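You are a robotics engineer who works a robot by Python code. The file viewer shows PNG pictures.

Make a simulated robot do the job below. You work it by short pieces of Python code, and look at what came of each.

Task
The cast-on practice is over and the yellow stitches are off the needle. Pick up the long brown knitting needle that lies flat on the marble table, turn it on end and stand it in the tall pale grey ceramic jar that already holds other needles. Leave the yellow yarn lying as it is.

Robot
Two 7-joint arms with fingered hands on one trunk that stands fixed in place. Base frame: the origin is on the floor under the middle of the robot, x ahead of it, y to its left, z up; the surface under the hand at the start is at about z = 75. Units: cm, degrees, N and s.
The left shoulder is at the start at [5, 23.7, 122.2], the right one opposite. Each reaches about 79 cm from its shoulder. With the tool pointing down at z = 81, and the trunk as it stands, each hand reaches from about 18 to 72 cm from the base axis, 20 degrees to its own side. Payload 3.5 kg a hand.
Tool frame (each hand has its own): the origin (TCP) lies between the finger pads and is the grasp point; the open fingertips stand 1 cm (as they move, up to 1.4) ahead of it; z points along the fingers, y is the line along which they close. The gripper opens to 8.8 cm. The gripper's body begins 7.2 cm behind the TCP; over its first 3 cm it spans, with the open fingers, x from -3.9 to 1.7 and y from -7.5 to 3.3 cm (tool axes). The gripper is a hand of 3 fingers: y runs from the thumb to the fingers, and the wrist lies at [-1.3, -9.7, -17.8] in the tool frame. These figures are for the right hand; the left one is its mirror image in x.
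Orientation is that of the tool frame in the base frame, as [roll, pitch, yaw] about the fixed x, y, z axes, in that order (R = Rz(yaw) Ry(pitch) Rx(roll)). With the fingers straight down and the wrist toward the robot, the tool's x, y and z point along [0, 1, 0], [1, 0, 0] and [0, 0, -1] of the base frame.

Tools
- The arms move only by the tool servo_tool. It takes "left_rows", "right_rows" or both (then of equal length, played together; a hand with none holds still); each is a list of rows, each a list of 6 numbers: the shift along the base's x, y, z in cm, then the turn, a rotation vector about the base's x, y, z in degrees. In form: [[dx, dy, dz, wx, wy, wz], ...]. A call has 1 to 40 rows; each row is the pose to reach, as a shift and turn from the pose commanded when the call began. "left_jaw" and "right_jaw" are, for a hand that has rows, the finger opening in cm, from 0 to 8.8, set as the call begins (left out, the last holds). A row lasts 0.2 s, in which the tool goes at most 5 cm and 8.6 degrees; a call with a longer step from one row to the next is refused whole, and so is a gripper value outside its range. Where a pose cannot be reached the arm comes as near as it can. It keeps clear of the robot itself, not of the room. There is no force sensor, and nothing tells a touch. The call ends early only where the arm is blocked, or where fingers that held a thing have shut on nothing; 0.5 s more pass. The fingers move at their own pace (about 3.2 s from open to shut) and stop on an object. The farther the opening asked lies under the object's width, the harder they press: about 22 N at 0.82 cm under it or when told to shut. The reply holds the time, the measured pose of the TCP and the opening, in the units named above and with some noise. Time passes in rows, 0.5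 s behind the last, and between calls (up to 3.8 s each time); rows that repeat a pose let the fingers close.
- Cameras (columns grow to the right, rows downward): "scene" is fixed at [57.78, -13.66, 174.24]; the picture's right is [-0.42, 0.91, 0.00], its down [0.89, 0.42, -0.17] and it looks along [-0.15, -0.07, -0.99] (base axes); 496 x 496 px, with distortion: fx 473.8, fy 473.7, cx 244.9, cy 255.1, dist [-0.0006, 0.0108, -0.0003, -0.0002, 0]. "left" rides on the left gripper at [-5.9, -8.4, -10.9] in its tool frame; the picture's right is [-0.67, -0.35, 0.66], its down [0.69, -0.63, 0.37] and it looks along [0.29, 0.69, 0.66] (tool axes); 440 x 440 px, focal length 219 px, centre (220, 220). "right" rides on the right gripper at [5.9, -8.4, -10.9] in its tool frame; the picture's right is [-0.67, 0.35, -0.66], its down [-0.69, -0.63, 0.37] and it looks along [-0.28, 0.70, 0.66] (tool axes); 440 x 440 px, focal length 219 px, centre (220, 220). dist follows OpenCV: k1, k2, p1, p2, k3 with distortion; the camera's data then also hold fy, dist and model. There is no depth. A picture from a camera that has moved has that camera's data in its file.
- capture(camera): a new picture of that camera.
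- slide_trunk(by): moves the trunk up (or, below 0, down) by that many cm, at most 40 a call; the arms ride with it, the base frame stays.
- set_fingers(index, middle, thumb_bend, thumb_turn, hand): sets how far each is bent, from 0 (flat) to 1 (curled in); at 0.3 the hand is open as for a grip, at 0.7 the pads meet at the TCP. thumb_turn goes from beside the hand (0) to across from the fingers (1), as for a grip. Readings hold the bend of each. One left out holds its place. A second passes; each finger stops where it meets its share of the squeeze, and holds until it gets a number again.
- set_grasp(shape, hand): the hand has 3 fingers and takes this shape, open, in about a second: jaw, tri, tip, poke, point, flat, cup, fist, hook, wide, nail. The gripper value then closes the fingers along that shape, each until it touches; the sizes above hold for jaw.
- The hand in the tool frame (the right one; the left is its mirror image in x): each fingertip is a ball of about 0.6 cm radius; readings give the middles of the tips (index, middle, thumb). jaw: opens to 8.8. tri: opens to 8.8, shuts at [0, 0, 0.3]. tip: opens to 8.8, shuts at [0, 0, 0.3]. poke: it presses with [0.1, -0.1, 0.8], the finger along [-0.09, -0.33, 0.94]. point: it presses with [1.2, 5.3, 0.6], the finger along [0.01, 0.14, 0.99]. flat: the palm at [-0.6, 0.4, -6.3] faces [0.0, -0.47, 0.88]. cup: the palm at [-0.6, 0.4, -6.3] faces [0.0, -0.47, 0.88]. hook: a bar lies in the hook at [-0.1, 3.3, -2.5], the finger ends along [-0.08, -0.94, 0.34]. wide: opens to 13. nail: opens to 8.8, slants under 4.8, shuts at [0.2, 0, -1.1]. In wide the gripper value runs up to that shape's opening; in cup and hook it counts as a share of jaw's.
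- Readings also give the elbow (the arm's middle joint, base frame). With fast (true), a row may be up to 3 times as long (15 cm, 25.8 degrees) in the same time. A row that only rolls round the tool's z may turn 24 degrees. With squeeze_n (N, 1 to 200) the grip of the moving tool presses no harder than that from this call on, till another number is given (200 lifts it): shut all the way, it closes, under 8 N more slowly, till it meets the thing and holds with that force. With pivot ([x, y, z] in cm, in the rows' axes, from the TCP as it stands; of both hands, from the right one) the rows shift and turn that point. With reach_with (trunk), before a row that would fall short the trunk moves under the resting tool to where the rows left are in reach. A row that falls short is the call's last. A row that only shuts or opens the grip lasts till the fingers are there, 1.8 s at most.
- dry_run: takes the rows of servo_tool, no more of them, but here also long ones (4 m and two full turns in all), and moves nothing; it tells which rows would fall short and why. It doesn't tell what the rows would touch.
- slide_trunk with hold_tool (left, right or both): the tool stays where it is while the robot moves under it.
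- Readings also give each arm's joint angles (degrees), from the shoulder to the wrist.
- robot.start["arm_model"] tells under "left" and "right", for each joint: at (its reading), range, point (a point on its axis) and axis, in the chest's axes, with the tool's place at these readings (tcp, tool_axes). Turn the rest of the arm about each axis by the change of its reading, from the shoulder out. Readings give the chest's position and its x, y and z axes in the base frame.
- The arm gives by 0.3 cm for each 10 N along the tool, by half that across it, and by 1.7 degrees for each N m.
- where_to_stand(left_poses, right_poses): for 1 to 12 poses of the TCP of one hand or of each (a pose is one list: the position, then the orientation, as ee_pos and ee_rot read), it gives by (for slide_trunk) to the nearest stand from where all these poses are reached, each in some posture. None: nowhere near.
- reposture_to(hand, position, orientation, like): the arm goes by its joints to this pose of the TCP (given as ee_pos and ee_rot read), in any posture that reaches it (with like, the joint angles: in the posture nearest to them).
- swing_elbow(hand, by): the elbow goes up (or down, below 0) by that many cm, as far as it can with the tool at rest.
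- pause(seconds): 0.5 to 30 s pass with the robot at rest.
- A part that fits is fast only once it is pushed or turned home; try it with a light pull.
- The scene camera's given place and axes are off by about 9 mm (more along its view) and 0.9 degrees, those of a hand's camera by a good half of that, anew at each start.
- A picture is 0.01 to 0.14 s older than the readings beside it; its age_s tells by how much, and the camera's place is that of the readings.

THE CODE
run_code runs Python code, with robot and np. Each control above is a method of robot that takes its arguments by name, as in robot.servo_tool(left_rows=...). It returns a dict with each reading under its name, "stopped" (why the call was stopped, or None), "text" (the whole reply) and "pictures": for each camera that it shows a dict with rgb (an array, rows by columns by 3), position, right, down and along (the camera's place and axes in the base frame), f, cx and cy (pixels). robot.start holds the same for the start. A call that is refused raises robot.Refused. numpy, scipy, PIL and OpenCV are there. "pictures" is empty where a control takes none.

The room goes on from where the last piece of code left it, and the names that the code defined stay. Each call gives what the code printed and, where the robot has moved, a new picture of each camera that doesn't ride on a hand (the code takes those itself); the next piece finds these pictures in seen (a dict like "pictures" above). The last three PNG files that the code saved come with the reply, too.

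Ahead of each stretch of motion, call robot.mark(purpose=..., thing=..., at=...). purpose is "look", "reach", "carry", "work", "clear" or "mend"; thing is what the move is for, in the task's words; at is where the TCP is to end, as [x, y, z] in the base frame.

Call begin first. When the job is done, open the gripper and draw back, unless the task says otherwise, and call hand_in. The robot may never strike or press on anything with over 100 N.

Request:
begin()

```text
The code runs in /workdir/runs/start0.
clock: 0.0
left_ee_pos: [55.76, 5.25, 106.29]
left_ee_rot: [180.0, 0.0, 90.0]
left_finger_gap: 8.76
left_shape: jaw
left_bend: [0.3, 0.3, 0.3, 0.97]
left_fingertips: [[-0.5, 4.92, 0.21], [0.95, 5.07, 0.28], [0.03, -5.07, 0.07]]
left_joint angles: [63.2, 20.0, -31.0, 94.0, 70.9, -128.9, 94.3]
left_elbow: [31.85, 27.06, 109.47]
right_ee_pos: [37.38, -42.72, 104.96]
right_ee_rot: [-179.9, 0.0, 90.0]
right_finger_gap: 8.75
right_shape: jaw
right_bend: [0.3, 0.3, 0.3, 0.97]
right_fingertips: [[0.53, 4.92, 0.22], [-0.9, 4.96, 0.28], [-0.05, -5.0, 0.02]]
right_joint angles: [-2.0, 142.3, -28.0, 126.9, 73.8, -4.7, 62.6]
right_elbow: [7.63, -43.42, 143.82]
trunk travel left (down, up): [-29.0, 16.4]
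chest position: [-0.51, -0.21, 121.56]
chest axes: [[0.9972, 0.0001, -0.0751], [0.0, 1.0, 0.0012], [0.0751, -0.0012, 0.9972]]
at 0 s; pictures: scene
```

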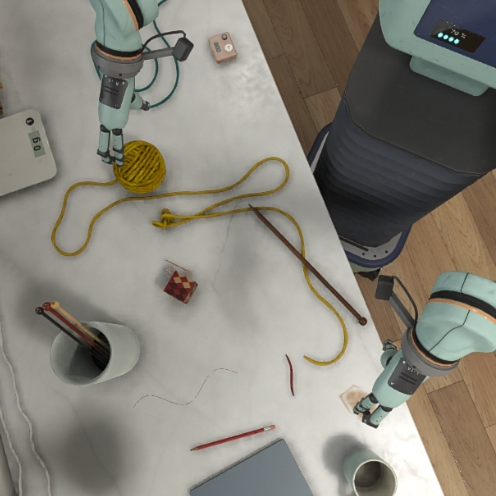

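```python
import numpy as np, cv2
from PIL import Image
print(robot.start.keys())
print(robot.start['arm_model'])
P={}
for c in ['scene','left','right']:
    r=robot.capture(camera=c)
    p=r['pictures'][c]; P[c]=p
    print(c,{k:v for k,v in p.items() if k!='rgb'})
    im=Image.fromarray(p['rgb']); im.resize((im.width*2,im.height*2),Image.LANCZOS).save(c+'0.png')
```

```text
dict_keys(['stopped', 'text', 'clock', 'left_ee_pos', 'left_ee_rot', 'left_finger_gap', 'left_shape', 'left_bend', 'left_fingertips', 'left_joint angles', 'left_elbow', 'right_ee_pos', 'right_ee_rot', 'right_finger_gap', 'right_shape', 'right_bend', 'right_fingertips', 'right_joint angles', 'right_elbow', 'trunk travel left (down, up)', 'chest position', 'chest axes', 'pictures', 'arm_model'])
{'left': {'at': [63.21, 19.98, -30.96, 94.03, 70.85, -128.9, 94.29], 'range': [[-66.0, 170.0], [-23.0, 147.0], [-147.0, 147.0], [2.0, 144.0], [-164.0, 164.0], [-164.0, 164.0], [-172.0, 172.0]], 'point': [[3.71, 17.44, 0.08], [5.49, 23.86, 1.13], [13.55, 25.48, -2.61], [33.54, 27.19, -9.69], [39.34, 20.94, -5.29], [46.02, 6.87, 6.33], [49.66, 6.86, 2.21]], 'axis': [[0.0006, -0.9557, -0.2944], [0.4487, -0.2628, 0.8541], [-0.8926, -0.1789, 0.4139], [-0.193, -0.6778, -0.7094], [-0.3438, 0.7239, -0.5981], [-0.9785, 0.0645, -0.1958], [-0.6612, 0.0011, 0.7503]], 'slides': [False, False, False, False, False, False, False], 'tcp': [57.04, 5.57, -10.65], 'tool_axes': [[0.0001, 1.0, -0.0015], [0.9971, 0.0001, 0.0765], [0.0765, -0.0015, -0.9971]]}, 'right': {'at': [-2.03, 142.34, -27.96, 126.9, 73.79, -4.68, 62.65], 'range': [[-66.0, 170.0], [-23.0, 147.0], [-147.0, 147.0], [2.0, 144.0], [-164.0, 164.0], [-164.0, 164.0], [-172.0, 172.0]], 'point': [[3.71, -17.16, 0.12], [3.64, -23.9, 0.13], [3.8, -29.41, 7.29], [6.71, -43.37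, 23.08], [14.52, -44.87, 17.72], [27.83, -43.67, 3.6], [31.46, -43.68, -0.53]], 'axis': [[-0.0008, -0.955, 0.2966], [-0.9994, 0.0106, 0.0315], [0.0185, -0.6101, 0.7921], [0.493, 0.6948, 0.5237], [0.6846, 0.0617, -0.7263], [0.9081, -0.397, 0.1335], [0.6609, -0.0004, -0.7505]], 'slides': [False, False, False, False, False, False, False], 'tcp': [38.84, -42.42, -13.39], 'tool_axes': [[-0.0008, 1.0, -0.0013], [0.9971, 0.0008, 0.0762], [0.0762, -0.0012, -0.9971]]}}
scene {'position': array([ 57.78, -13.66, 174.24]), 'right': array([-0.4212,  0.907 ,  0.    ]), 'down': array([ 0.8945,  0.4154, -0.1653]), 'along': array([-0.1499, -0.0696, -0.9862]), 'f': 473.8, 'cx': 244.9, 'cy': 255.1, 'fy': 473.7, 'dist': array([-0.0006,  0.0108, -0.0003, -0.0002,  0.    ]), 'model': 'radial', 'age_s': 0.038}
left {'position': array([ 47.45,  -0.55, 117.23]), 'right': array([-0.3487, -0.6696, -0.6557]), 'down': array([-0.6306,  0.6853, -0.3643]), 'along': array([ 0.6933,  0.2865, -0.6612]), 'f': 219.2, 'cx': 220.0, 'cy': 220.0, 'age_s': 0.029}
right {'position': array([ 29.13, -36.85, 115.77]), 'right': array([ 0.3503, -0.6702,  0.6542]), 'down': array([-0.629 , -0.6859, -0.366 ]), 'along': array([ 0.6942, -0.2833, -0.6617]), 'f': 219.2, 'cx': 220.0, 'cy': 220.0, 'age_s': 0.031}
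at 0 s; pictures: scene0.png, left0.png, right0.png
```

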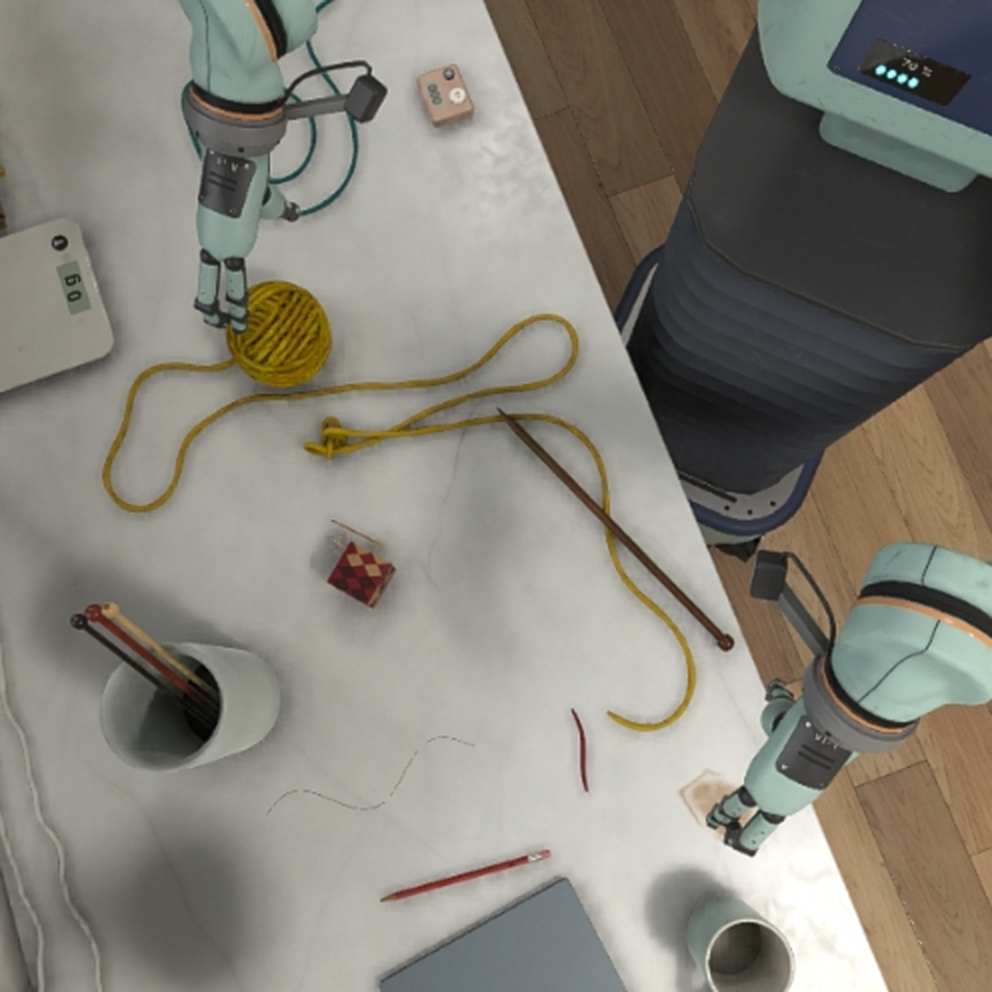

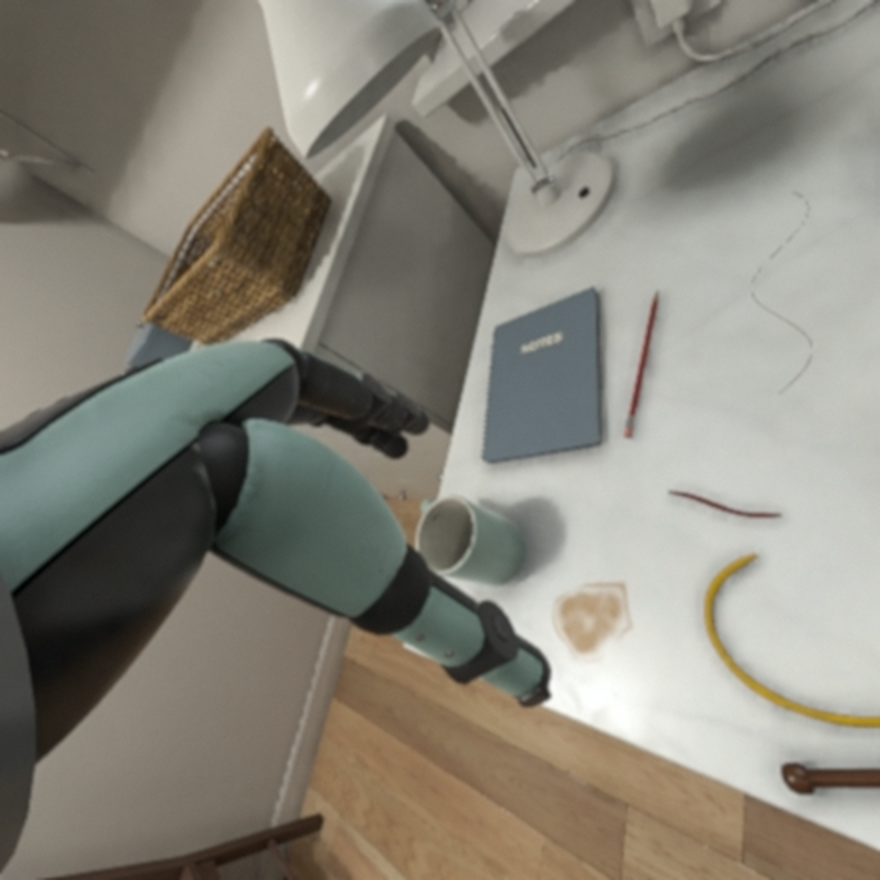

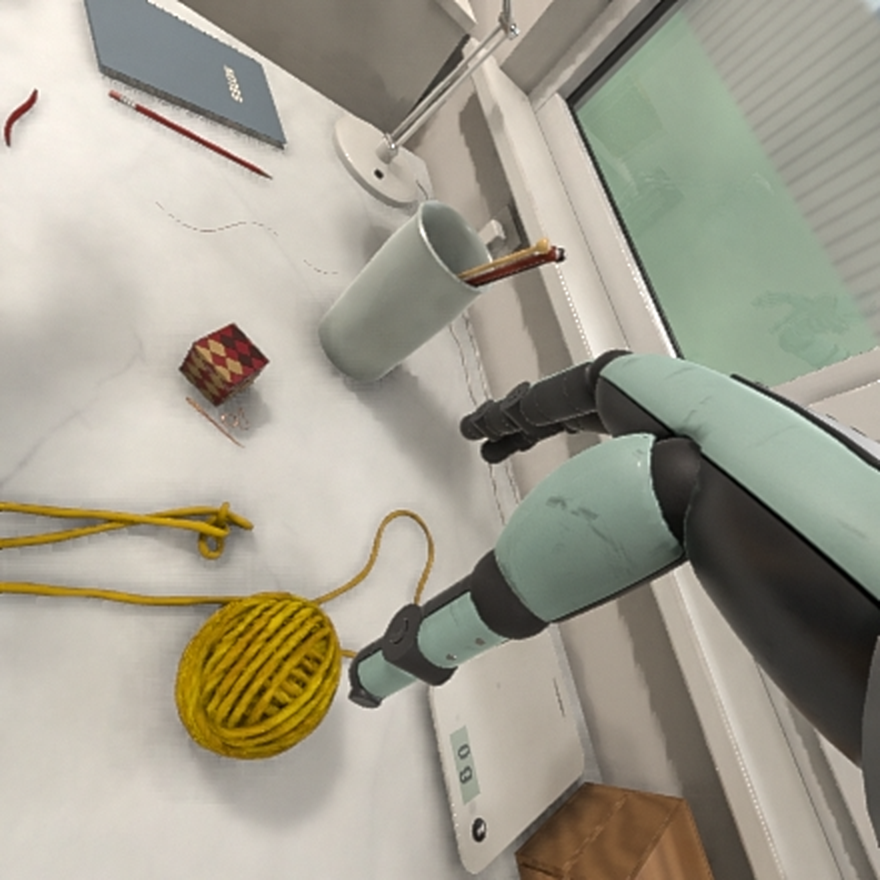

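```python
def ray(p,u,v):
    x=(u-p['cx'])/p['f']; y=(v-p['cy'])/p.get('fy',p['f'])
    if 'dist' in p:
        K=np.array([[p['f'],0,p['cx']],[0,p['fy'],p['cy']],[0,0,1]])
        x,y=cv2.undistortPoints(np.array([[[u,v]]],float),K,np.array(p['dist']))[0,0]
    d=np.array(p['along'])+x*np.array(p['right'])+y*np.array(p['down'])
    return np.array(p['position'],float),d/np.linalg.norm(d)
def onz(p,u,v,z):
    o,d=ray(p,u,v); return o+d*(z-o[2])/d[2]
def proj(p,X):
    d=np.array(X,float)-p['position']; z=d@p['along']
    return np.array([p['cx']+p['f']*(d@p['right'])/z, p['cy']+p.get('fy',p['f'])*(d@p['down'])/z])
def tri(rs):
    A=np.zeros((3,3));b=np.zeros(3)
    for o,d in rs:
        M=np.eye(3)-np.outer(d,d);A+=M;b+=M@o
    X=np.linalg.solve(A,b)
    return X,[np.linalg.norm(np.cross(X-o,d)) for o,d in rs]
def crop(p,x0,y0,x1,y1,s,name):
    im=Image.fromarray(p['rgb']).crop((x0,y0,x1,y1)).resize(((x1-x0)*s,(y1-y0)*s),Image.BICUBIC); im.save(name)
np.set_printoptions(precision=2,suppress=True)
S,L,Rr=P['scene'],P['left'],P['right']
h=lambda a:(a[0]/2-.25,a[1]/2-.25)
pts={'knob':[(S,(726,642)),(L,(798,777))],
'yarnend':[(S,(609,714)),(L,(756,557))],
'penciltip':[(S,(381,900)),(L,(657,291)),(Rr,(272,178))],
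'pencilend':[(S,(550,853)),(L,(629,437)),(Rr,(110,94))],
'red1':[(S,(574,709)),(L,(781,515)),(Rr,(8,146))],
'red2':[(S,(587,791)),(L,(669,492)),(Rr,(36,89))],
'lightknob':[(S,(110,609)),(Rr,(544,246))],
'darkknob':[(S,(78,622)),(Rr,(560,254))],
}
for k,v in pts.items():
    print(k,*tri([ray(p,*h(a)) for p,a in v]), [onz(p,*h(a),75.3) for p,a in v])
print('tip',onz(S,*h((498,408)),75.5))
crop(S,230,180,390,340,6,'a.png')
crop(S,20,280,160,400,7,'b.png')
crop(Rr,140,80,300,210,6,'c.png')
```

```text
knob [45.59  6.18 80.26] [np.float64(0.057993479363619045), np.float64(0.05799347936362303)] [array([44.97,  7.29, 75.3 ]), array([45.32,  7.02, 75.3 ])]
yarnend [56.71 -0.92 75.99] [np.float64(0.08476816783020832), np.float64(0.08476816783020237)] [array([56.75, -0.76, 75.3 ]), array([56.82, -1.  , 75.3 ])]
penciltip [ 83.01 -14.19  75.58] [np.float64(0.36708854072747915), np.float64(0.20644114266095015), np.float64(0.4710925220714407)] [array([ 82.77, -13.99,  75.3 ]), array([ 83.31, -14.09,  75.3 ]), array([ 83.72, -14.4 ,  75.3 ])]
pencilend [71.92 -0.94 75.46] [np.float64(0.39238398622399), np.float64(0.12228578153065583), np.float64(0.5080733812272551)] [array([71.67, -0.63, 75.3 ]), array([71.91, -0.86, 75.3 ]), array([72.48, -1.13, 75.3 ])]
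red1 [58.15 -4.55 75.39] [np.float64(0.4868890317551329), np.float64(0.027417838895937286), np.float64(0.5009247517041299)] [array([57.8 , -4.21, 75.3 ]), array([58.18, -4.53, 75.3 ]), array([58.54, -4.87, 75.3 ])]
red2 [64.92  0.04 75.62] [np.float64(0.3633606321550456), np.float64(0.14451223385457068), np.float64(0.49040050221108933)] [array([64.65,  0.29, 75.3 ]), array([64.99,  0.17, 75.3 ]), array([65.58,  0.  , 75.3 ])]
lightknob [ 65.65 -41.36 103.75] [np.float64(0.25526671209758395), np.float64(0.25526671209758783)] [array([ 68.81, -52.15,  75.3 ]), array([153.04, -52.95,  75.3 ])]
darkknob [ 67.47 -42.97 103.81] [np.float64(0.2117660379405776), np.float64(0.2117660379405786)] [array([ 71.39, -54.51,  75.3 ]), array([159.71, -58.36,  75.3 ])]
tip [ 32.26 -24.6   75.5 ]
at 0 s; pictures: a.png, b.png, c.png
```

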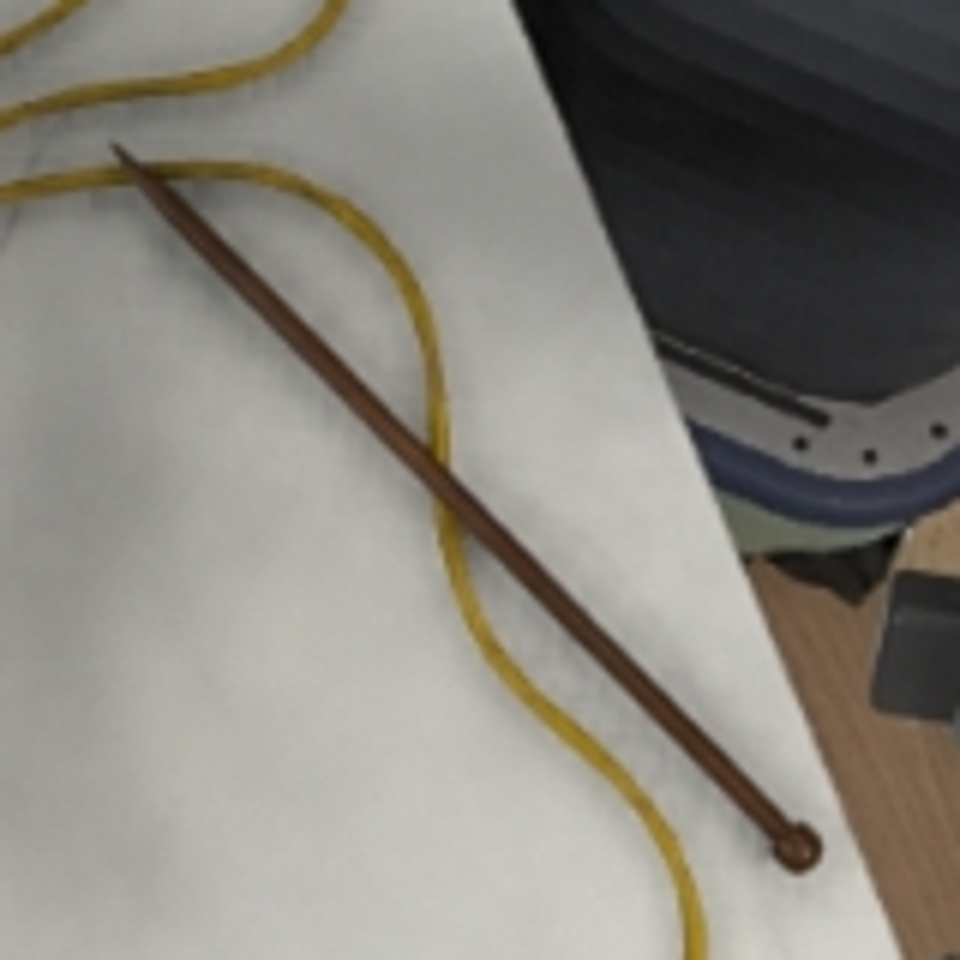

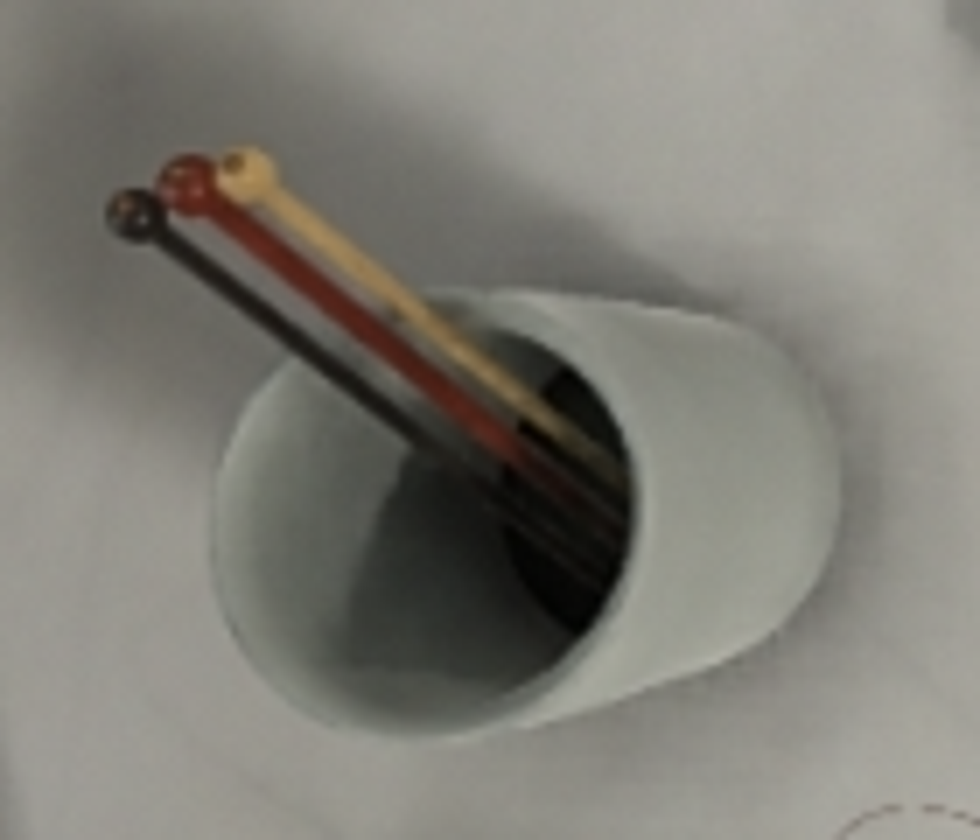

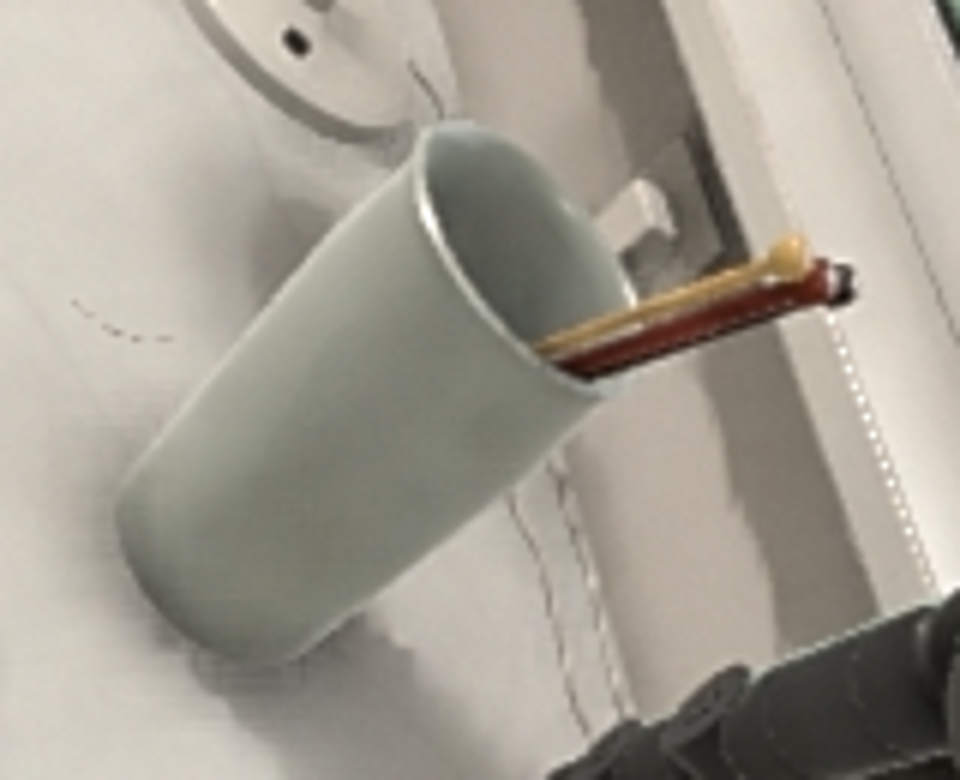

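```python
from scipy.optimize import least_squares
from scipy.spatial.transform import Rotation as Rot
cs=lambda pts,x0,y0,s:[((a+.5)/s-.5+x0,(b+.5)/s-.5+y0) for a,b in pts]
rs=cs([(212,530),(250,410),(440,290),(600,380),(645,500),(625,600),(560,690),(420,742),(300,700),(235,625)],20,280,7)
rr=cs([(420,135),(450,120),(500,135),(570,195),(630,280),(640,370),(600,397),(540,370),(470,300),(418,210)],140,80,6)
def res(q):
    return [np.linalg.norm(onz(S,*a,q[2])[:2]-q[:2])-q[3] for a in rs]+[.6*(np.linalg.norm(onz(Rr,*a,q[2])[:2]-q[:2])-q[3]) for a in rr]
f=least_squares(res,[69,-33,94,5]);print(f.x,f.fun)
for a in cs([(110,142),(798,847),(440,475),(145,175)],230,180,6): print(onz(S,*a,75.8))
for a in cs([(445,540),(470,620),(520,690),(600,760),(660,830),(695,920),(430,350),(400,270),(340,210),(260,172)],230,180,6): print('yarn',onz(S,*a,75.4))
for a in [(485,0),(630,350),(760,680),(885,990)]: print('edge',onz(S,*h(a),75))
print('cube',onz(S,*h((362,572)),77))
print('ball',onz(S,*h((280,335)),80))
print('mug',onz(S,*h((750,960)),84))
print('lampbase',tri([ray(L,*h((584,191))),ray(Rr,*h((379,174)))]))
print('lampbase2',tri([ray(L,*h((542,184))),ray(Rr,*h((389,144)))]))
print(robot.start['text'])
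crop(L,100,0,300,140,5,'a.png')
```

```text
[ 71.76 -36.76  95.38   5.09] [-0.14 -0.25  0.04 -0.13  0.02  0.05  0.14  0.09 -0.1  -0.13 -0.16 -0.15
 -0.04  0.07  0.35  0.2   0.25  0.16  0.03 -0.02]
[ 32.31 -24.77  75.8 ]
[45.05  7.15 75.8 ]
[38.38 -9.21 75.8 ]
[ 32.89 -23.13  75.8 ]
yarn [40.34 -8.1  75.4 ]
yarn [42.56 -6.17 75.4 ]
yarn [44.06 -3.61 75.4 ]
yarn [45.12 -0.13 75.4 ]
yarn [46.46  2.69 75.4 ]
yarn [48.78  4.98 75.4 ]
yarn [ 34.34 -11.32  75.4 ]
yarn [ 32.13 -13.46  75.4 ]
yarn [ 31.02 -16.3   75.4 ]
yarn [ 30.95 -19.47  75.4 ]
edge [-11.81 -46.65  75.  ]
edge [ 20.11 -14.32  75.  ]
edge [47.04 12.02 75.  ]
edge [69.56 34.37 75.  ]
cube [ 54.37 -29.81  77.  ]
ball [ 35.86 -47.97  80.  ]
mug [71.24 18.2  84.  ]
lampbase (array([104.36, -20.14,  76.78]), [np.float64(0.09696961070433203), np.float64(0.09696961070432378)])
lampbase2 (array([109.44, -17.56,  79.27]), [np.float64(0.06337767269771703), np.float64(0.06337767269771365)])
clock: 0.0
left_ee_pos: [55.76, 5.25, 106.29]
left_ee_rot: [180.0, 0.0, 90.0]
left_finger_gap: 8.76
left_shape: jaw
left_bend: [0.3, 0.3, 0.3, 0.97]
left_fingertips: [[-0.5, 4.92, 0.21], [0.95, 5.07, 0.28], [0.03, -5.07, 0.07]]
left_joint angles: [63.2, 20.0, -31.0, 94.0, 70.9, -128.9, 94.3]
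left_elbow: [31.85, 27.06, 109.47]
right_ee_pos: [37.38, -42.72, 104.96]
right_ee_rot: [-179.9, 0.0, 90.0]
right_finger_gap: 8.75
right_shape: jaw
right_bend: [0.3, 0.3, 0.3, 0.97]
right_fingertips: [[0.53, 4.92, 0.22], [-0.9, 4.96, 0.28], [-0.05, -5.0, 0.02]]
right_joint angles: [-2.0, 142.3, -28.0, 126.9, 73.8, -4.7, 62.6]
right_elbow: [7.63, -43.42, 143.82]
trunk travel left (down, up): [-29.0, 16.4]
chest position: [-0.51, -0.21, 121.56]
chest axes: [[0.9972, 0.0001, -0.0751], [0.0, 1.0, 0.0012], [0.0751, -0.0012, 0.9972]]
at 0 s; pictures: a.png
```

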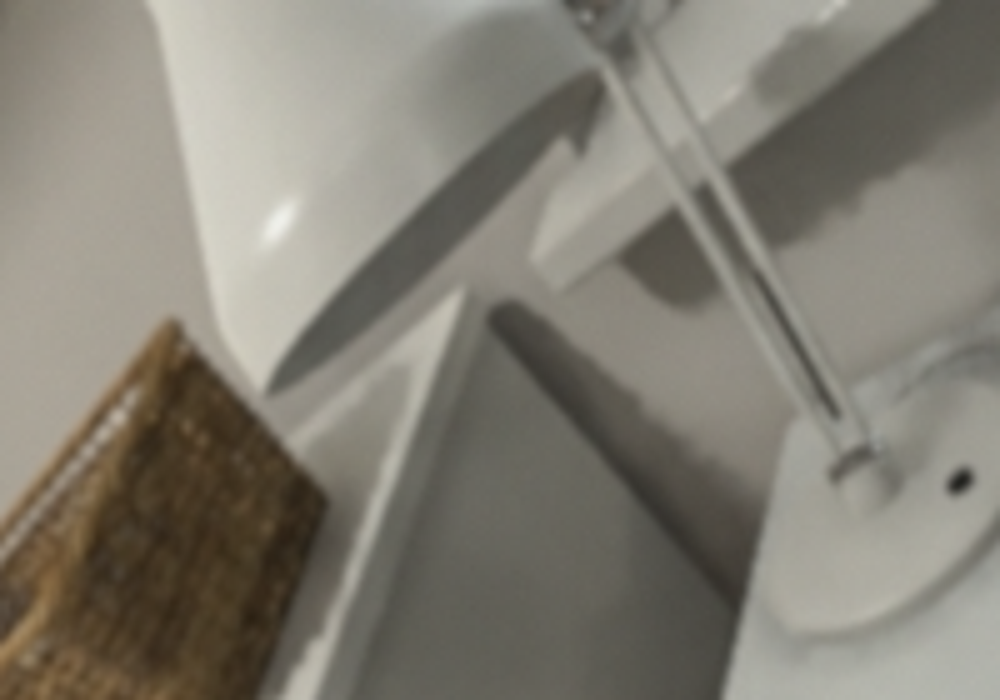

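```python
for a in [(310,155),(440,30),(375,90),(260,5)]:
    o,d=ray(L,*h(a)); print('lamp ray',d,[o+d*t for t in (35,45,55)])
print('lamp joint ray',[ (lambda o,d:o+d*t)(*ray(Rr,*h((512,28)))) for t in (80,85,90)])
tipN=np.array([32.31,-24.77,75.9]);knobN=np.array([45.2,7.1,75.9])
ax=(knobN-tipN)/np.linalg.norm(knobN-tipN)
G=tipN+ax*25
def frame(x,z):
    x=np.array(x,float);x/=np.linalg.norm(x);z=np.array(z,float);z-=x*(z@x);z/=np.linalg.norm(z)
    return Rot.from_matrix(np.array([x,np.cross(z,x),z]).T)
Rg=frame(ax,[0,0,-1]);print(G,Rg.as_euler('xyz',degrees=True))
p0=np.array(robot.start['right_ee_pos']);R0=Rot.from_euler('xyz',robot.start['right_ee_rot'],degrees=True)
def row(p,R,pc,Rc): return [float(v) for v in np.r_[np.array(p)-pc,(R*Rc.inv()).as_rotvec(degrees=True)]]
for az in [-20,0,20,40]:
    Rj=frame([0,0,1],[np.cos(np.radians(az)),np.sin(np.radians(az)),0])
    way=[(G+[0,-8,12],Rg),(G+[0,0,6],Rg),(G,Rg),(G+[0,0,8],Rg),([62,-30,124],Rj),([71,-35,124],Rj),([71,-35,101],Rj)]
    r=robot.dry_run(right_rows=[row(p,R,p0,R0) for p,R in way]);print(az,r['text'])
print(r.keys())
```

```text
lamp ray [ 0.98  0.03 -0.19] [array([ 81.82,   0.58, 110.72]), array([ 91.64,   0.9 , 108.86]), array([101.46,   1.22, 107.  ])]
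lamp ray [ 0.94 -0.26 -0.23] [array([ 80.26,  -9.61, 109.07]), array([ 89.63, -12.19, 106.74]), array([ 99.01, -14.78, 104.41])]
lamp ray [ 0.97 -0.13 -0.21] [array([ 81.38,  -4.93, 109.84]), array([ 91.07,  -6.18, 107.73]), array([100.77,  -7.43, 105.62])]
lamp ray [ 1.   -0.08 -0.02] [array([ 82.33,  -3.38, 116.53]), array([ 92.29,  -4.18, 116.33]), array([102.26,  -4.99, 116.13])]
lamp joint ray [array([106.83, -22.23, 103.59]), array([111.69, -21.31, 102.82]), array([116.55, -20.4 , 102.06])]
[41.68 -1.59 75.9 ] [-180.      0.     67.98]
-20 right hand would fall short: row 7 (row 7: joint 7 at its end (1 is at the shoulder); short by 12.4 cm and 0.0 degrees; another posture of the arm reaches the last pose; with reach_with the robot looks for a place from which the rows are in reach)
right fingertips at the last pose, as now bent (base frame): [[69.4, -39.5, 101.6], [69.5, -39.6, 100.2], [72.7, -30.2, 101.1]]
0 every row is in reach
right fingertips at the last pose, as now bent (base frame): [[71.1, -39.7, 101.6], [71.2, -39.8, 100.2], [71.0, -29.8, 101.1]]
20 every row is in reach
right fingertips at the last pose, as now bent (base frame): [[72.8, -39.4, 101.6], [72.9, -39.4, 100.2], [69.3, -30.1, 101.1]]
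40 every row is in reach
right fingertips at the last pose, as now bent (base frame): [[74.2, -38.5, 101.6], [74.4, -38.5, 100.2], [67.8, -30.9, 101.1]]
dict_keys(['stopped', 'text', 'every row is in reach', 'right fingertips at the last pose, as now bent (base frame)', 'pictures'])
at 0 s; pictures: scene
```

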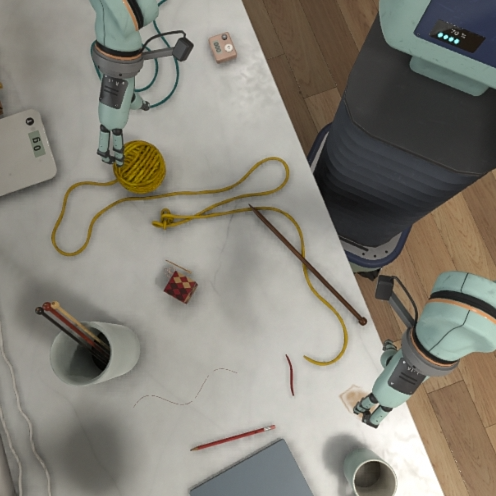

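```python
AM=robot.start['arm_model']['right']
CP=np.array(robot.start['chest position']);CA=np.array(robot.start['chest axes']).T
def fk(q):
    R=np.eye(3);t=np.zeros(3);pts=[];axs=[]
    for i in range(7):
        p=np.array(AM['point'][i]);a=np.array(AM['axis'][i])
        pts.append(CP+CA@(R@p+t));axs.append(CA@R@a)
        Ri=Rot.from_rotvec(a*np.radians(q[i]-AM['at'][i])).as_matrix()
        t=R@(p-Ri@p)+t;R=R@Ri
    return CP+CA@(R@np.array(AM['tcp'])+t),CA@R@np.array(AM['tool_axes']).T,np.array(pts),np.array(axs)
print(fk(AM['at'])[:3])
lo,hi=np.array(AM['range']).T
def ik(q0,p,R):
    def r(q):
        a,b,_,_=fk(q)
        return np.r_[(a-p)*3,(Rot.from_matrix(b)*R.inv()).as_rotvec(degrees=True),(q-q0)*.03]
    return least_squares(r,np.clip(q0,lo+.1,hi-.1),bounds=(lo,hi)).x
def sim(q,p,R,way):
    for p1,R1 in way:
        p1=np.array(p1,float)
        for s in np.linspace(0,1,9)[1:]:
            q=ik(q,p+(p1-p)*s,Rot.from_rotvec((R1*R.inv()).as_rotvec()*s)*R)
        a,b,pts,_=fk(q);print(p1,q.round(0),'elbow',pts[3].round(0),'wrist',pts[5].round(0),round(np.linalg.norm(a-p1),1))
        p,R=p1,R1
for az in [0,20]:
    Rj=frame([0,0,1],[np.cos(np.radians(az)),np.sin(np.radians(az)),0])
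    way=[(G+[0,-8,12],Rg),(G+[0,0,6],Rg),(G,Rg),(G+[0,0,8],Rg),([62,-30,124],Rj),([71,-35,124],Rj),([71,-35,101],Rj)]
    sim(np.array(AM['at']),p0,R0,way)
def plane(p,a,b):
    o,d1=ray(p,*a);_,d2=ray(p,*b);n=np.cross(d1,d2);n/=np.linalg.norm(n);return n,n@o
def lineat(pl,z):
    A=np.array([n[:2] for n,c in pl]);b=np.array([c-n[2]*z for n,c in pl]);return np.linalg.lstsq(A,b,rcond=None)[0]
for nm,s_,r_ in [('light',[(248,176),(620,485)],[(790,258),(540,352)]),('red',[(188,186),(570,500)],[(815,283),(565,368)]),('dark',[(135,214),(600,585)],[(838,285),(590,377)])]:
    pl=[plane(S,*cs(s_,20,280,7)),plane(Rr,*cs(r_,140,80,6))]
    print(nm,[lineat(pl,z) for z in (103.8,95.4,85,76)])
bs=cs([(740,322),(800,380),(838,470),(825,560),(780,630)],20,280,7)
for z in (75.2,77,79): print(z,[np.linalg.norm(onz(S,*a,z)[:2]-f.x[:2]).round(2) for a in bs])
bi=cs([(560,368),(520,420),(503,490),(515,560),(570,632)],20,280,7)
for z in (76,77,79): print(z,[(onz(S,*a,z)[:2]-f.x[:2]).round(2) for a in bi])
```

```text
(array([ 37.22, -42.61, 105.24]), array([[-0.,  1.,  0.],
       [ 1.,  0.,  0.],
       [-0.,  0., -1.]]), array([[  3.2 , -17.37, 121.38],
       [  3.13, -24.11, 121.39],
       [  3.83, -29.63, 128.51],
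       [  7.91, -43.61, 144.02],
       [ 15.3 , -45.1 , 138.09],
       [ 27.51, -43.88, 123.01],
       [ 30.82, -43.89, 118.62]]))
[41.68 -9.59 87.9 ] [-66. 147.  50. 131.  53. -48. 143.] elbow [ 22. -42. 134.] wrist [ 30. -23. 114.] 12.8
[41.68 -1.59 81.9 ] [-66. 147.  49. 133.  47. -41. 145.] elbow [ 22. -43. 134.] wrist [ 29. -23. 114.] 21.3
[41.68 -1.59 75.9 ] [-66. 147.  44. 132.  40. -38. 148.] elbow [ 22. -43. 134.] wrist [ 29. -25. 113.] 25.5
[41.68 -1.59 83.9 ] [-66. 147.  51. 133.  49. -43. 144.] elbow [ 22. -42. 134.] wrist [ 29. -22. 115.] 19.9
[ 62. -30. 124.] [-66. 142.  79.  90.  66. -66. 172.] elbow [ 21. -44. 135.] wrist [ 45. -29. 134.] 4.7
[ 71. -35. 124.] [-66. 147.  70.  73.  62. -49. 172.] elbow [ 22. -42. 135.] wrist [ 50. -34. 133.] 4.6
[ 71. -35. 101.] [-66. 147.  47.  81.  68. -29. 172.] elbow [ 22. -43. 134.] wrist [ 48. -38. 121.] 11.9
[41.68 -9.59 87.9 ] [-66. 147.  50. 131.  53. -48. 143.] elbow [ 22. -42. 134.] wrist [ 30. -23. 114.] 12.8
[41.68 -1.59 81.9 ] [-66. 147.  49. 133.  47. -41. 145.] elbow [ 22. -43. 134.] wrist [ 29. -23. 114.] 21.3
[41.68 -1.59 75.9 ] [-66. 147.  44. 132.  40. -38. 148.] elbow [ 22. -43. 134.] wrist [ 29. -25. 113.] 25.5
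[41.68 -1.59 83.9 ] [-66. 147.  51. 133.  49. -43. 144.] elbow [ 22. -42. 134.] wrist [ 29. -22. 115.] 19.9
[ 62. -30. 124.] [-66. 136.  75.  95.  56. -46. 172.] elbow [ 18. -46. 135.] wrist [ 43. -33. 132.] 3.2
[ 71. -35. 124.] [-66. 147.  65.  71.  56. -30. 172.] elbow [ 22. -42. 135.] wrist [ 50. -36. 131.] 2.9
[ 71. -35. 101.] [-66. 147.  44.  81.  60. -18. 172.] elbow [ 22. -43. 134.] wrist [ 47. -39. 120.] 11.3
light [array([ 65.56, -41.51]), array([ 67.82, -39.17]), array([ 70.62, -36.28]), array([ 73.04, -33.78])]
red [array([ 66.28, -42.57]), array([ 68.64, -40.15]), array([ 71.55, -37.15]), array([ 74.08, -34.55])]
dark [array([ 67.31, -43.12]), array([ 69.65, -40.98]), array([ 72.55, -38.34]), array([ 75.06, -36.05])]
75.2 [np.float64(5.21), np.float64(5.0), np.float64(5.18), np.float64(5.32), np.float64(5.49)]
77 [np.float64(5.37), np.float64(5.33), np.float64(5.58), np.float64(5.65), np.float64(5.69)]
79 [np.float64(5.6), np.float64(5.71), np.float64(6.02), np.float64(6.03), np.float64(5.94)]
76 [array([-1.88, -4.07]), array([-0.06, -4.42]), array([ 1.92, -3.93]), array([ 3.53, -2.68]), array([ 4.66, -0.29])]
77 [array([-2.  , -3.79]), array([-0.2 , -4.14]), array([ 1.76, -3.66]), array([ 3.35, -2.42]), array([ 4.47, -0.05])]
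79 [array([-2.25, -3.24]), array([-0.49, -3.58]), array([ 1.43, -3.11]), array([ 3.  , -1.89]), array([4.09, 0.43])]
at 0 s; pictures: none, as the robot has not moved
```

```python
from scipy.special import comb
def bez(C,s):
    C=np.array(C,float);n=len(C)-1
    return sum(comb(n,i)*s**i*(1-s)**(n-i)*C[i] for i in range(n+1))
def slerp(Ra,Rb,s): return Rot.from_rotvec((Rb*Ra.inv()).as_rotvec()*s)*Ra
def ease(n,a=.25):
    t=(np.arange(n)+.5)/n;v=np.minimum(1,np.minimum(t/a,(1-t)/a))+.08;return np.cumsum(v)/v.sum()
def steps(rows):
    A=np.vstack([np.zeros(6),rows]);d=np.linalg.norm(np.diff(A[:,:3],axis=0),axis=1)
    Rs=Rot.from_rotvec(A[:,3:],degrees=True);w=np.degrees((Rs[1:]*Rs[:-1].inv()).magnitude());return d.round(1),w.round(1)
pre=G+[0,0,6.5]
way=[(bez([p0,p0+[1,16,-5],pre+[-.5,-6,10],pre],s),slerp(R0,Rg,s)) for s in ease(16)]
rows1=[row(p,R,p0,R0) for p,R in way];print(steps(rows1))
print(robot.dry_run(right_rows=rows1+[row(G+[0,0,z],Rg,p0,R0) for z in (4,2,0)])['text'])
# postures that reach the grasp
rng=np.random.default_rng(0)
for k in range(14):
    q=rng.uniform(lo,hi)
    for _ in range(3): q=ik(q,G,Rg)
    a,b,pts,_=fk(q)
    if np.linalg.norm(a-G)<.3: print(q.round(0),pts[3].round(0))
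```

```text
(array([0.8, 1.8, 2.8, 3.8, 4.3, 4.3, 4.3, 4.2, 4.1, 3.9, 3.7, 3.5, 2.9,
       2. , 1.2, 0.5]), array([0.3, 0.8, 1.2, 1.6, 1.8, 1.8, 1.8, 1.8, 1.8, 1.8, 1.8, 1.8, 1.6,
       1.2, 0.8, 0.3]))
every row is in reach
right fingertips at the last pose, as now bent (base frame): [[46.3, -2.8, 75.8], [45.9, -4.1, 75.7], [37.0, 0.5, 75.9]]
[ 56.  17. -87.  87. 164. 107. -99.] [ 29. -26. 103.]
[  5. -23. -21.  85. -25. -81.  72.] [  6. -11.  94.]
[  81.   12. -116.   87. -164.   88.  -66.] [ 34. -20. 113.]
[  87.    7. -124.   87. -155.   80.  -57.] [ 34. -17. 116.]
[   5.  -23.  -21.   85.  108.   81. -154.] [  6. -11.  94.]
[  18.   -3.  -41.   86.    4. -101.  100.] [ 12. -20.  93.]
[  5. -23. -21.  85. -25. -81.  72.] [  6. -11.  94.]
at 0 s; pictures: scene
```

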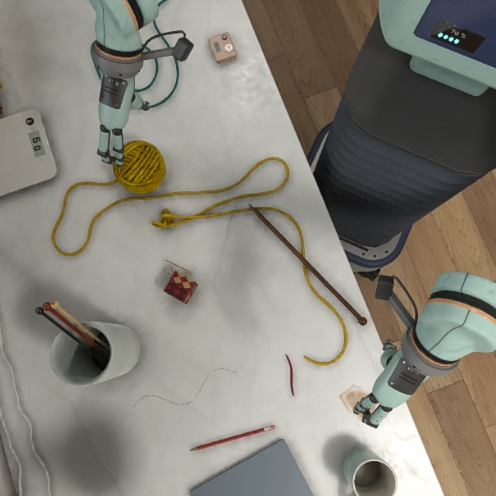

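```python
robot.mark(purpose='reach',thing='long brown knitting needle',at=[float(v) for v in G])
r=robot.servo_tool(right_rows=rows1,right_jaw=2.4);print(r['text'])
pc,Rc=pre.copy(),Rg
def snap(c,name=None,s=2):
    r=robot.capture(camera=c);p=r['pictures'][c];p['read']={k:v for k,v in r.items() if k!='pictures'}
    if name:
        im=Image.fromarray(p['rgb']); im.resize((im.width*s,im.height*s),Image.BICUBIC).save(name)
    return p
R1=snap('right','r.png');L1=snap('left','l.png');S1=snap('scene','s.png')
```

```text
clock: 4.8
left_ee_pos: [55.9, 5.51, 106.37]
left_ee_rot: [180.0, 0.0, 90.0]
left_finger_gap: 8.76
left_shape: jaw
left_bend: [0.3, 0.3, 0.3, 0.97]
left_fingertips: [[-0.5, 4.92, 0.21], [0.95, 5.07, 0.28], [0.03, -5.07, 0.07]]
left_joint angles: [63.3, 19.9, -31.0, 94.1, 71.0, -129.2, 94.5]
left_elbow: [32.31, 27.1, 109.42]
right_ee_pos: [41.7, -1.53, 82.61]
right_ee_rot: [180.0, -0.1, 68.2]
right_finger_gap: 2.26
right_shape: jaw
right_bend: [0.59, 0.59, 0.59, 1.0]
right_fingertips: [[0.49, 1.77, 0.39], [-0.88, 1.79, 0.33], [0.01, -1.93, 0.35]]
right_joint angles: [47.1, 17.5, -68.7, 99.4, 54.0, -127.2, 144.1]
right_elbow: [26.19, -27.02, 100.5]
right joints allow a turn about the tool's z of: [40.0, -100.0]
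trunk travel left (down, up): [-29.0, 16.4]
chest position: [-0.42, 0.04, 121.44]
chest axes: [[0.9971, 0.0, -0.076], [0.0, 1.0, -0.0001], [0.076, 0.0001, 0.9971]]
at 5 s; pictures: scene, r.png, l.png, s.png
```

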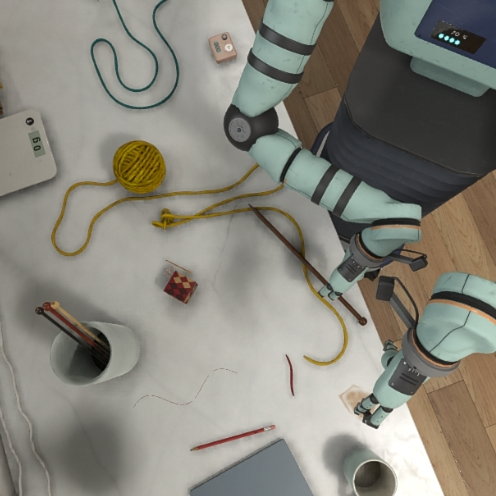

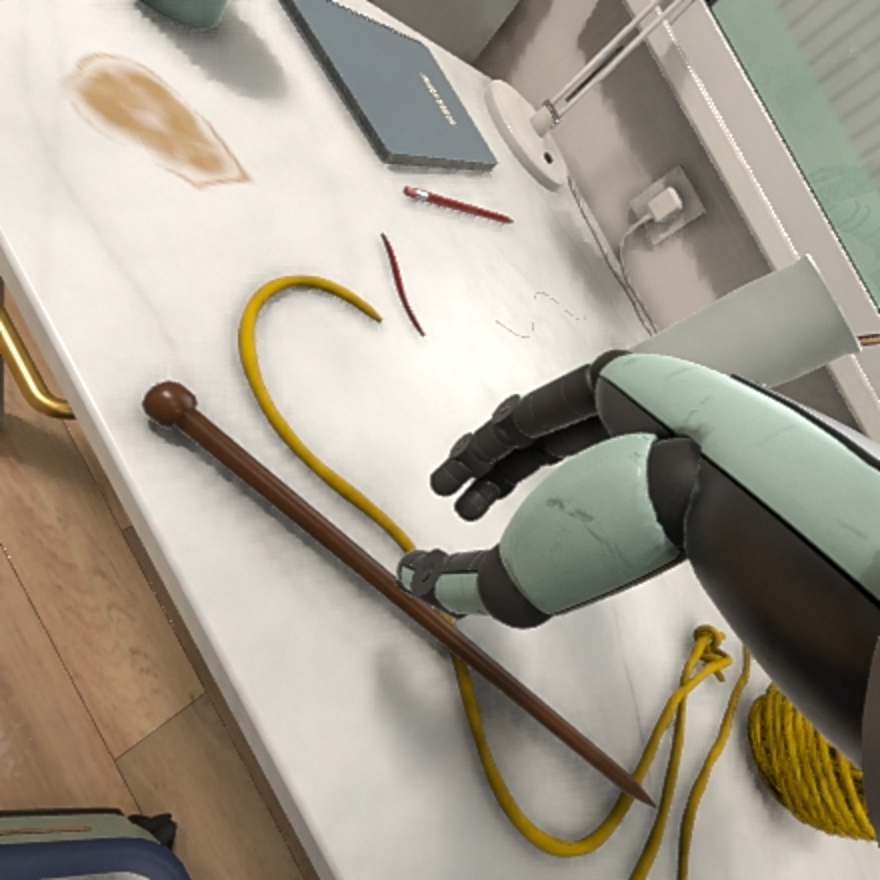

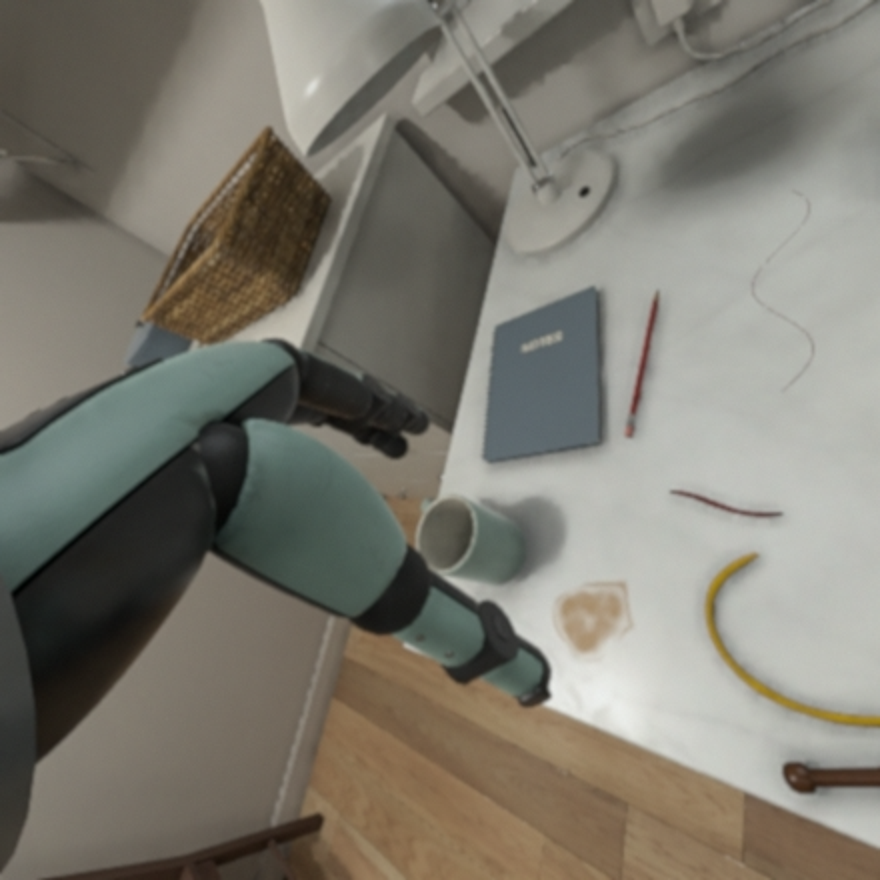

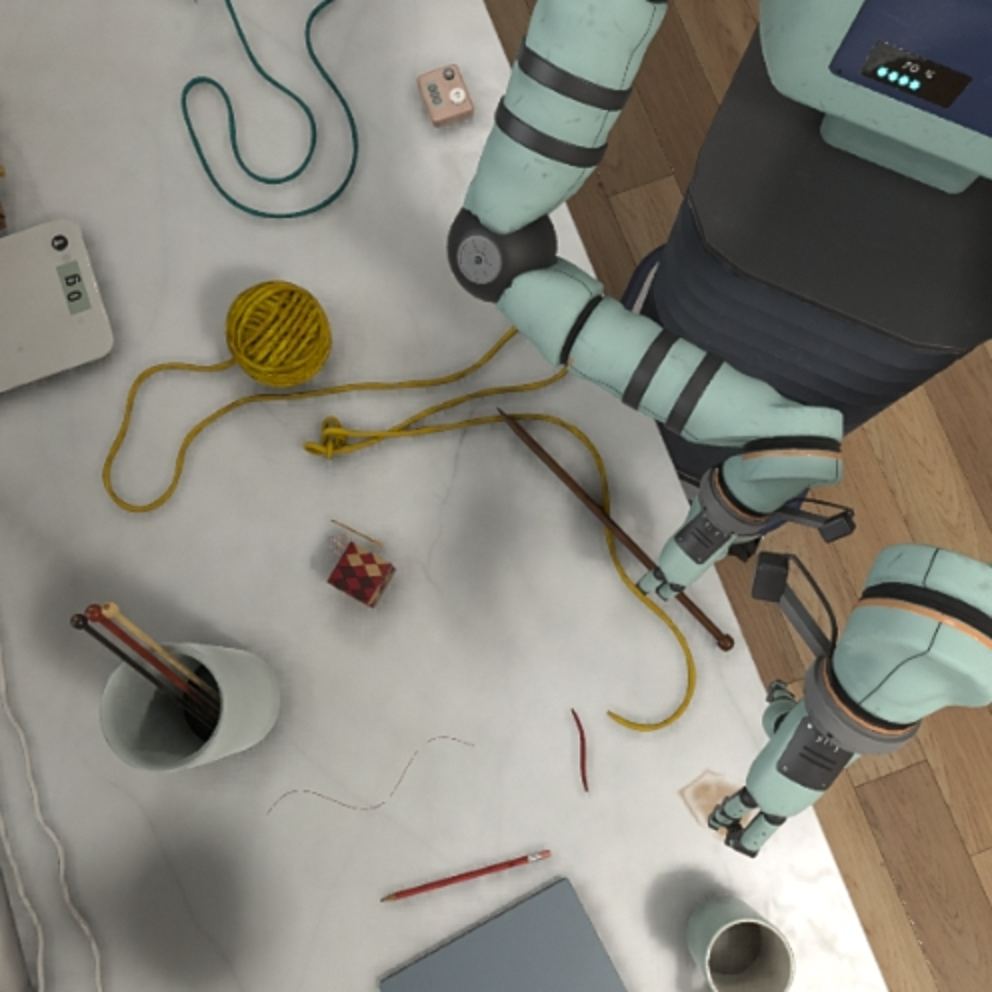

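```python
def avgsnap(c,n=6):
    ps=[snap(c) for _ in range(n)];p=dict(ps[0])
    p['rgb']=np.mean([q['rgb'] for q in ps],0).round().astype(np.uint8)
    for k in ('position','right','down','along'): p[k]=np.mean([q[k] for q in ps],0)
    return p,ps
R1,ps=avgsnap('right');print([q['position'] for q in ps]);print(ps[0]['read'])
print({k:v for k,v in R1.items() if k not in('rgb','read')})
def draw(p,box,s,marks,name):
    x0,y0,x1,y1=box
    im=np.array(Image.fromarray(p['rgb']).crop(box).resize(((x1-x0)*s,(y1-y0)*s),Image.BICUBIC))
    im=(255*(im/255.)**.7).astype(np.uint8)
    for X,rad in marks:
        u=proj(p,X);z=(np.array(X)-p['position'])@p['along']
        cv2.circle(im,(int((u[0]+.5-x0)*s),int((u[1]+.5-y0)*s)),max(2,int(rad*p['f']/z*s)),(255,0,0),1)
    Image.fromarray(im).save(name)
def tips(r,hand='right'):
    R=Rot.from_euler('xyz',r[hand+'_ee_rot'],degrees=True);return np.array(r[hand+'_ee_pos'])+R.apply(r[hand+'_fingertips'])
r1=r
draw(R1,(180,200,290,310),9,[(t,.6) for t in tips(r1)],'a.png')
draw(Rr,(150,190,290,370),6,[(t,.6) for t in tips(robot.start)],'b.png')
S1,_=avgsnap('scene')
draw(S1,(300,260,380,340),12,[(t,.6) for t in tips(r1)],'c.png')
```

```text
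[array([36.02,  7.04, 93.51]), array([36.02,  7.04, 93.51]), array([36.02,  7.04, 93.51]), array([36.02,  7.04, 93.51]), array([36.02,  7.04, 93.51]), array([36.02,  7.04, 93.51])]
{'stopped': None, 'text': 'taken', 'taken': ''}
{'position': array([36.02,  7.04, 93.51]), 'right': array([ 0.08, -0.75,  0.65]), 'down': array([-0.84, -0.4 , -0.36]), 'along': array([ 0.54, -0.52, -0.66]), 'f': 219.2, 'cx': 220.0, 'cy': 220.0, 'age_s': 0.017}
at 5 s; pictures: a.png, b.png, c.png
```

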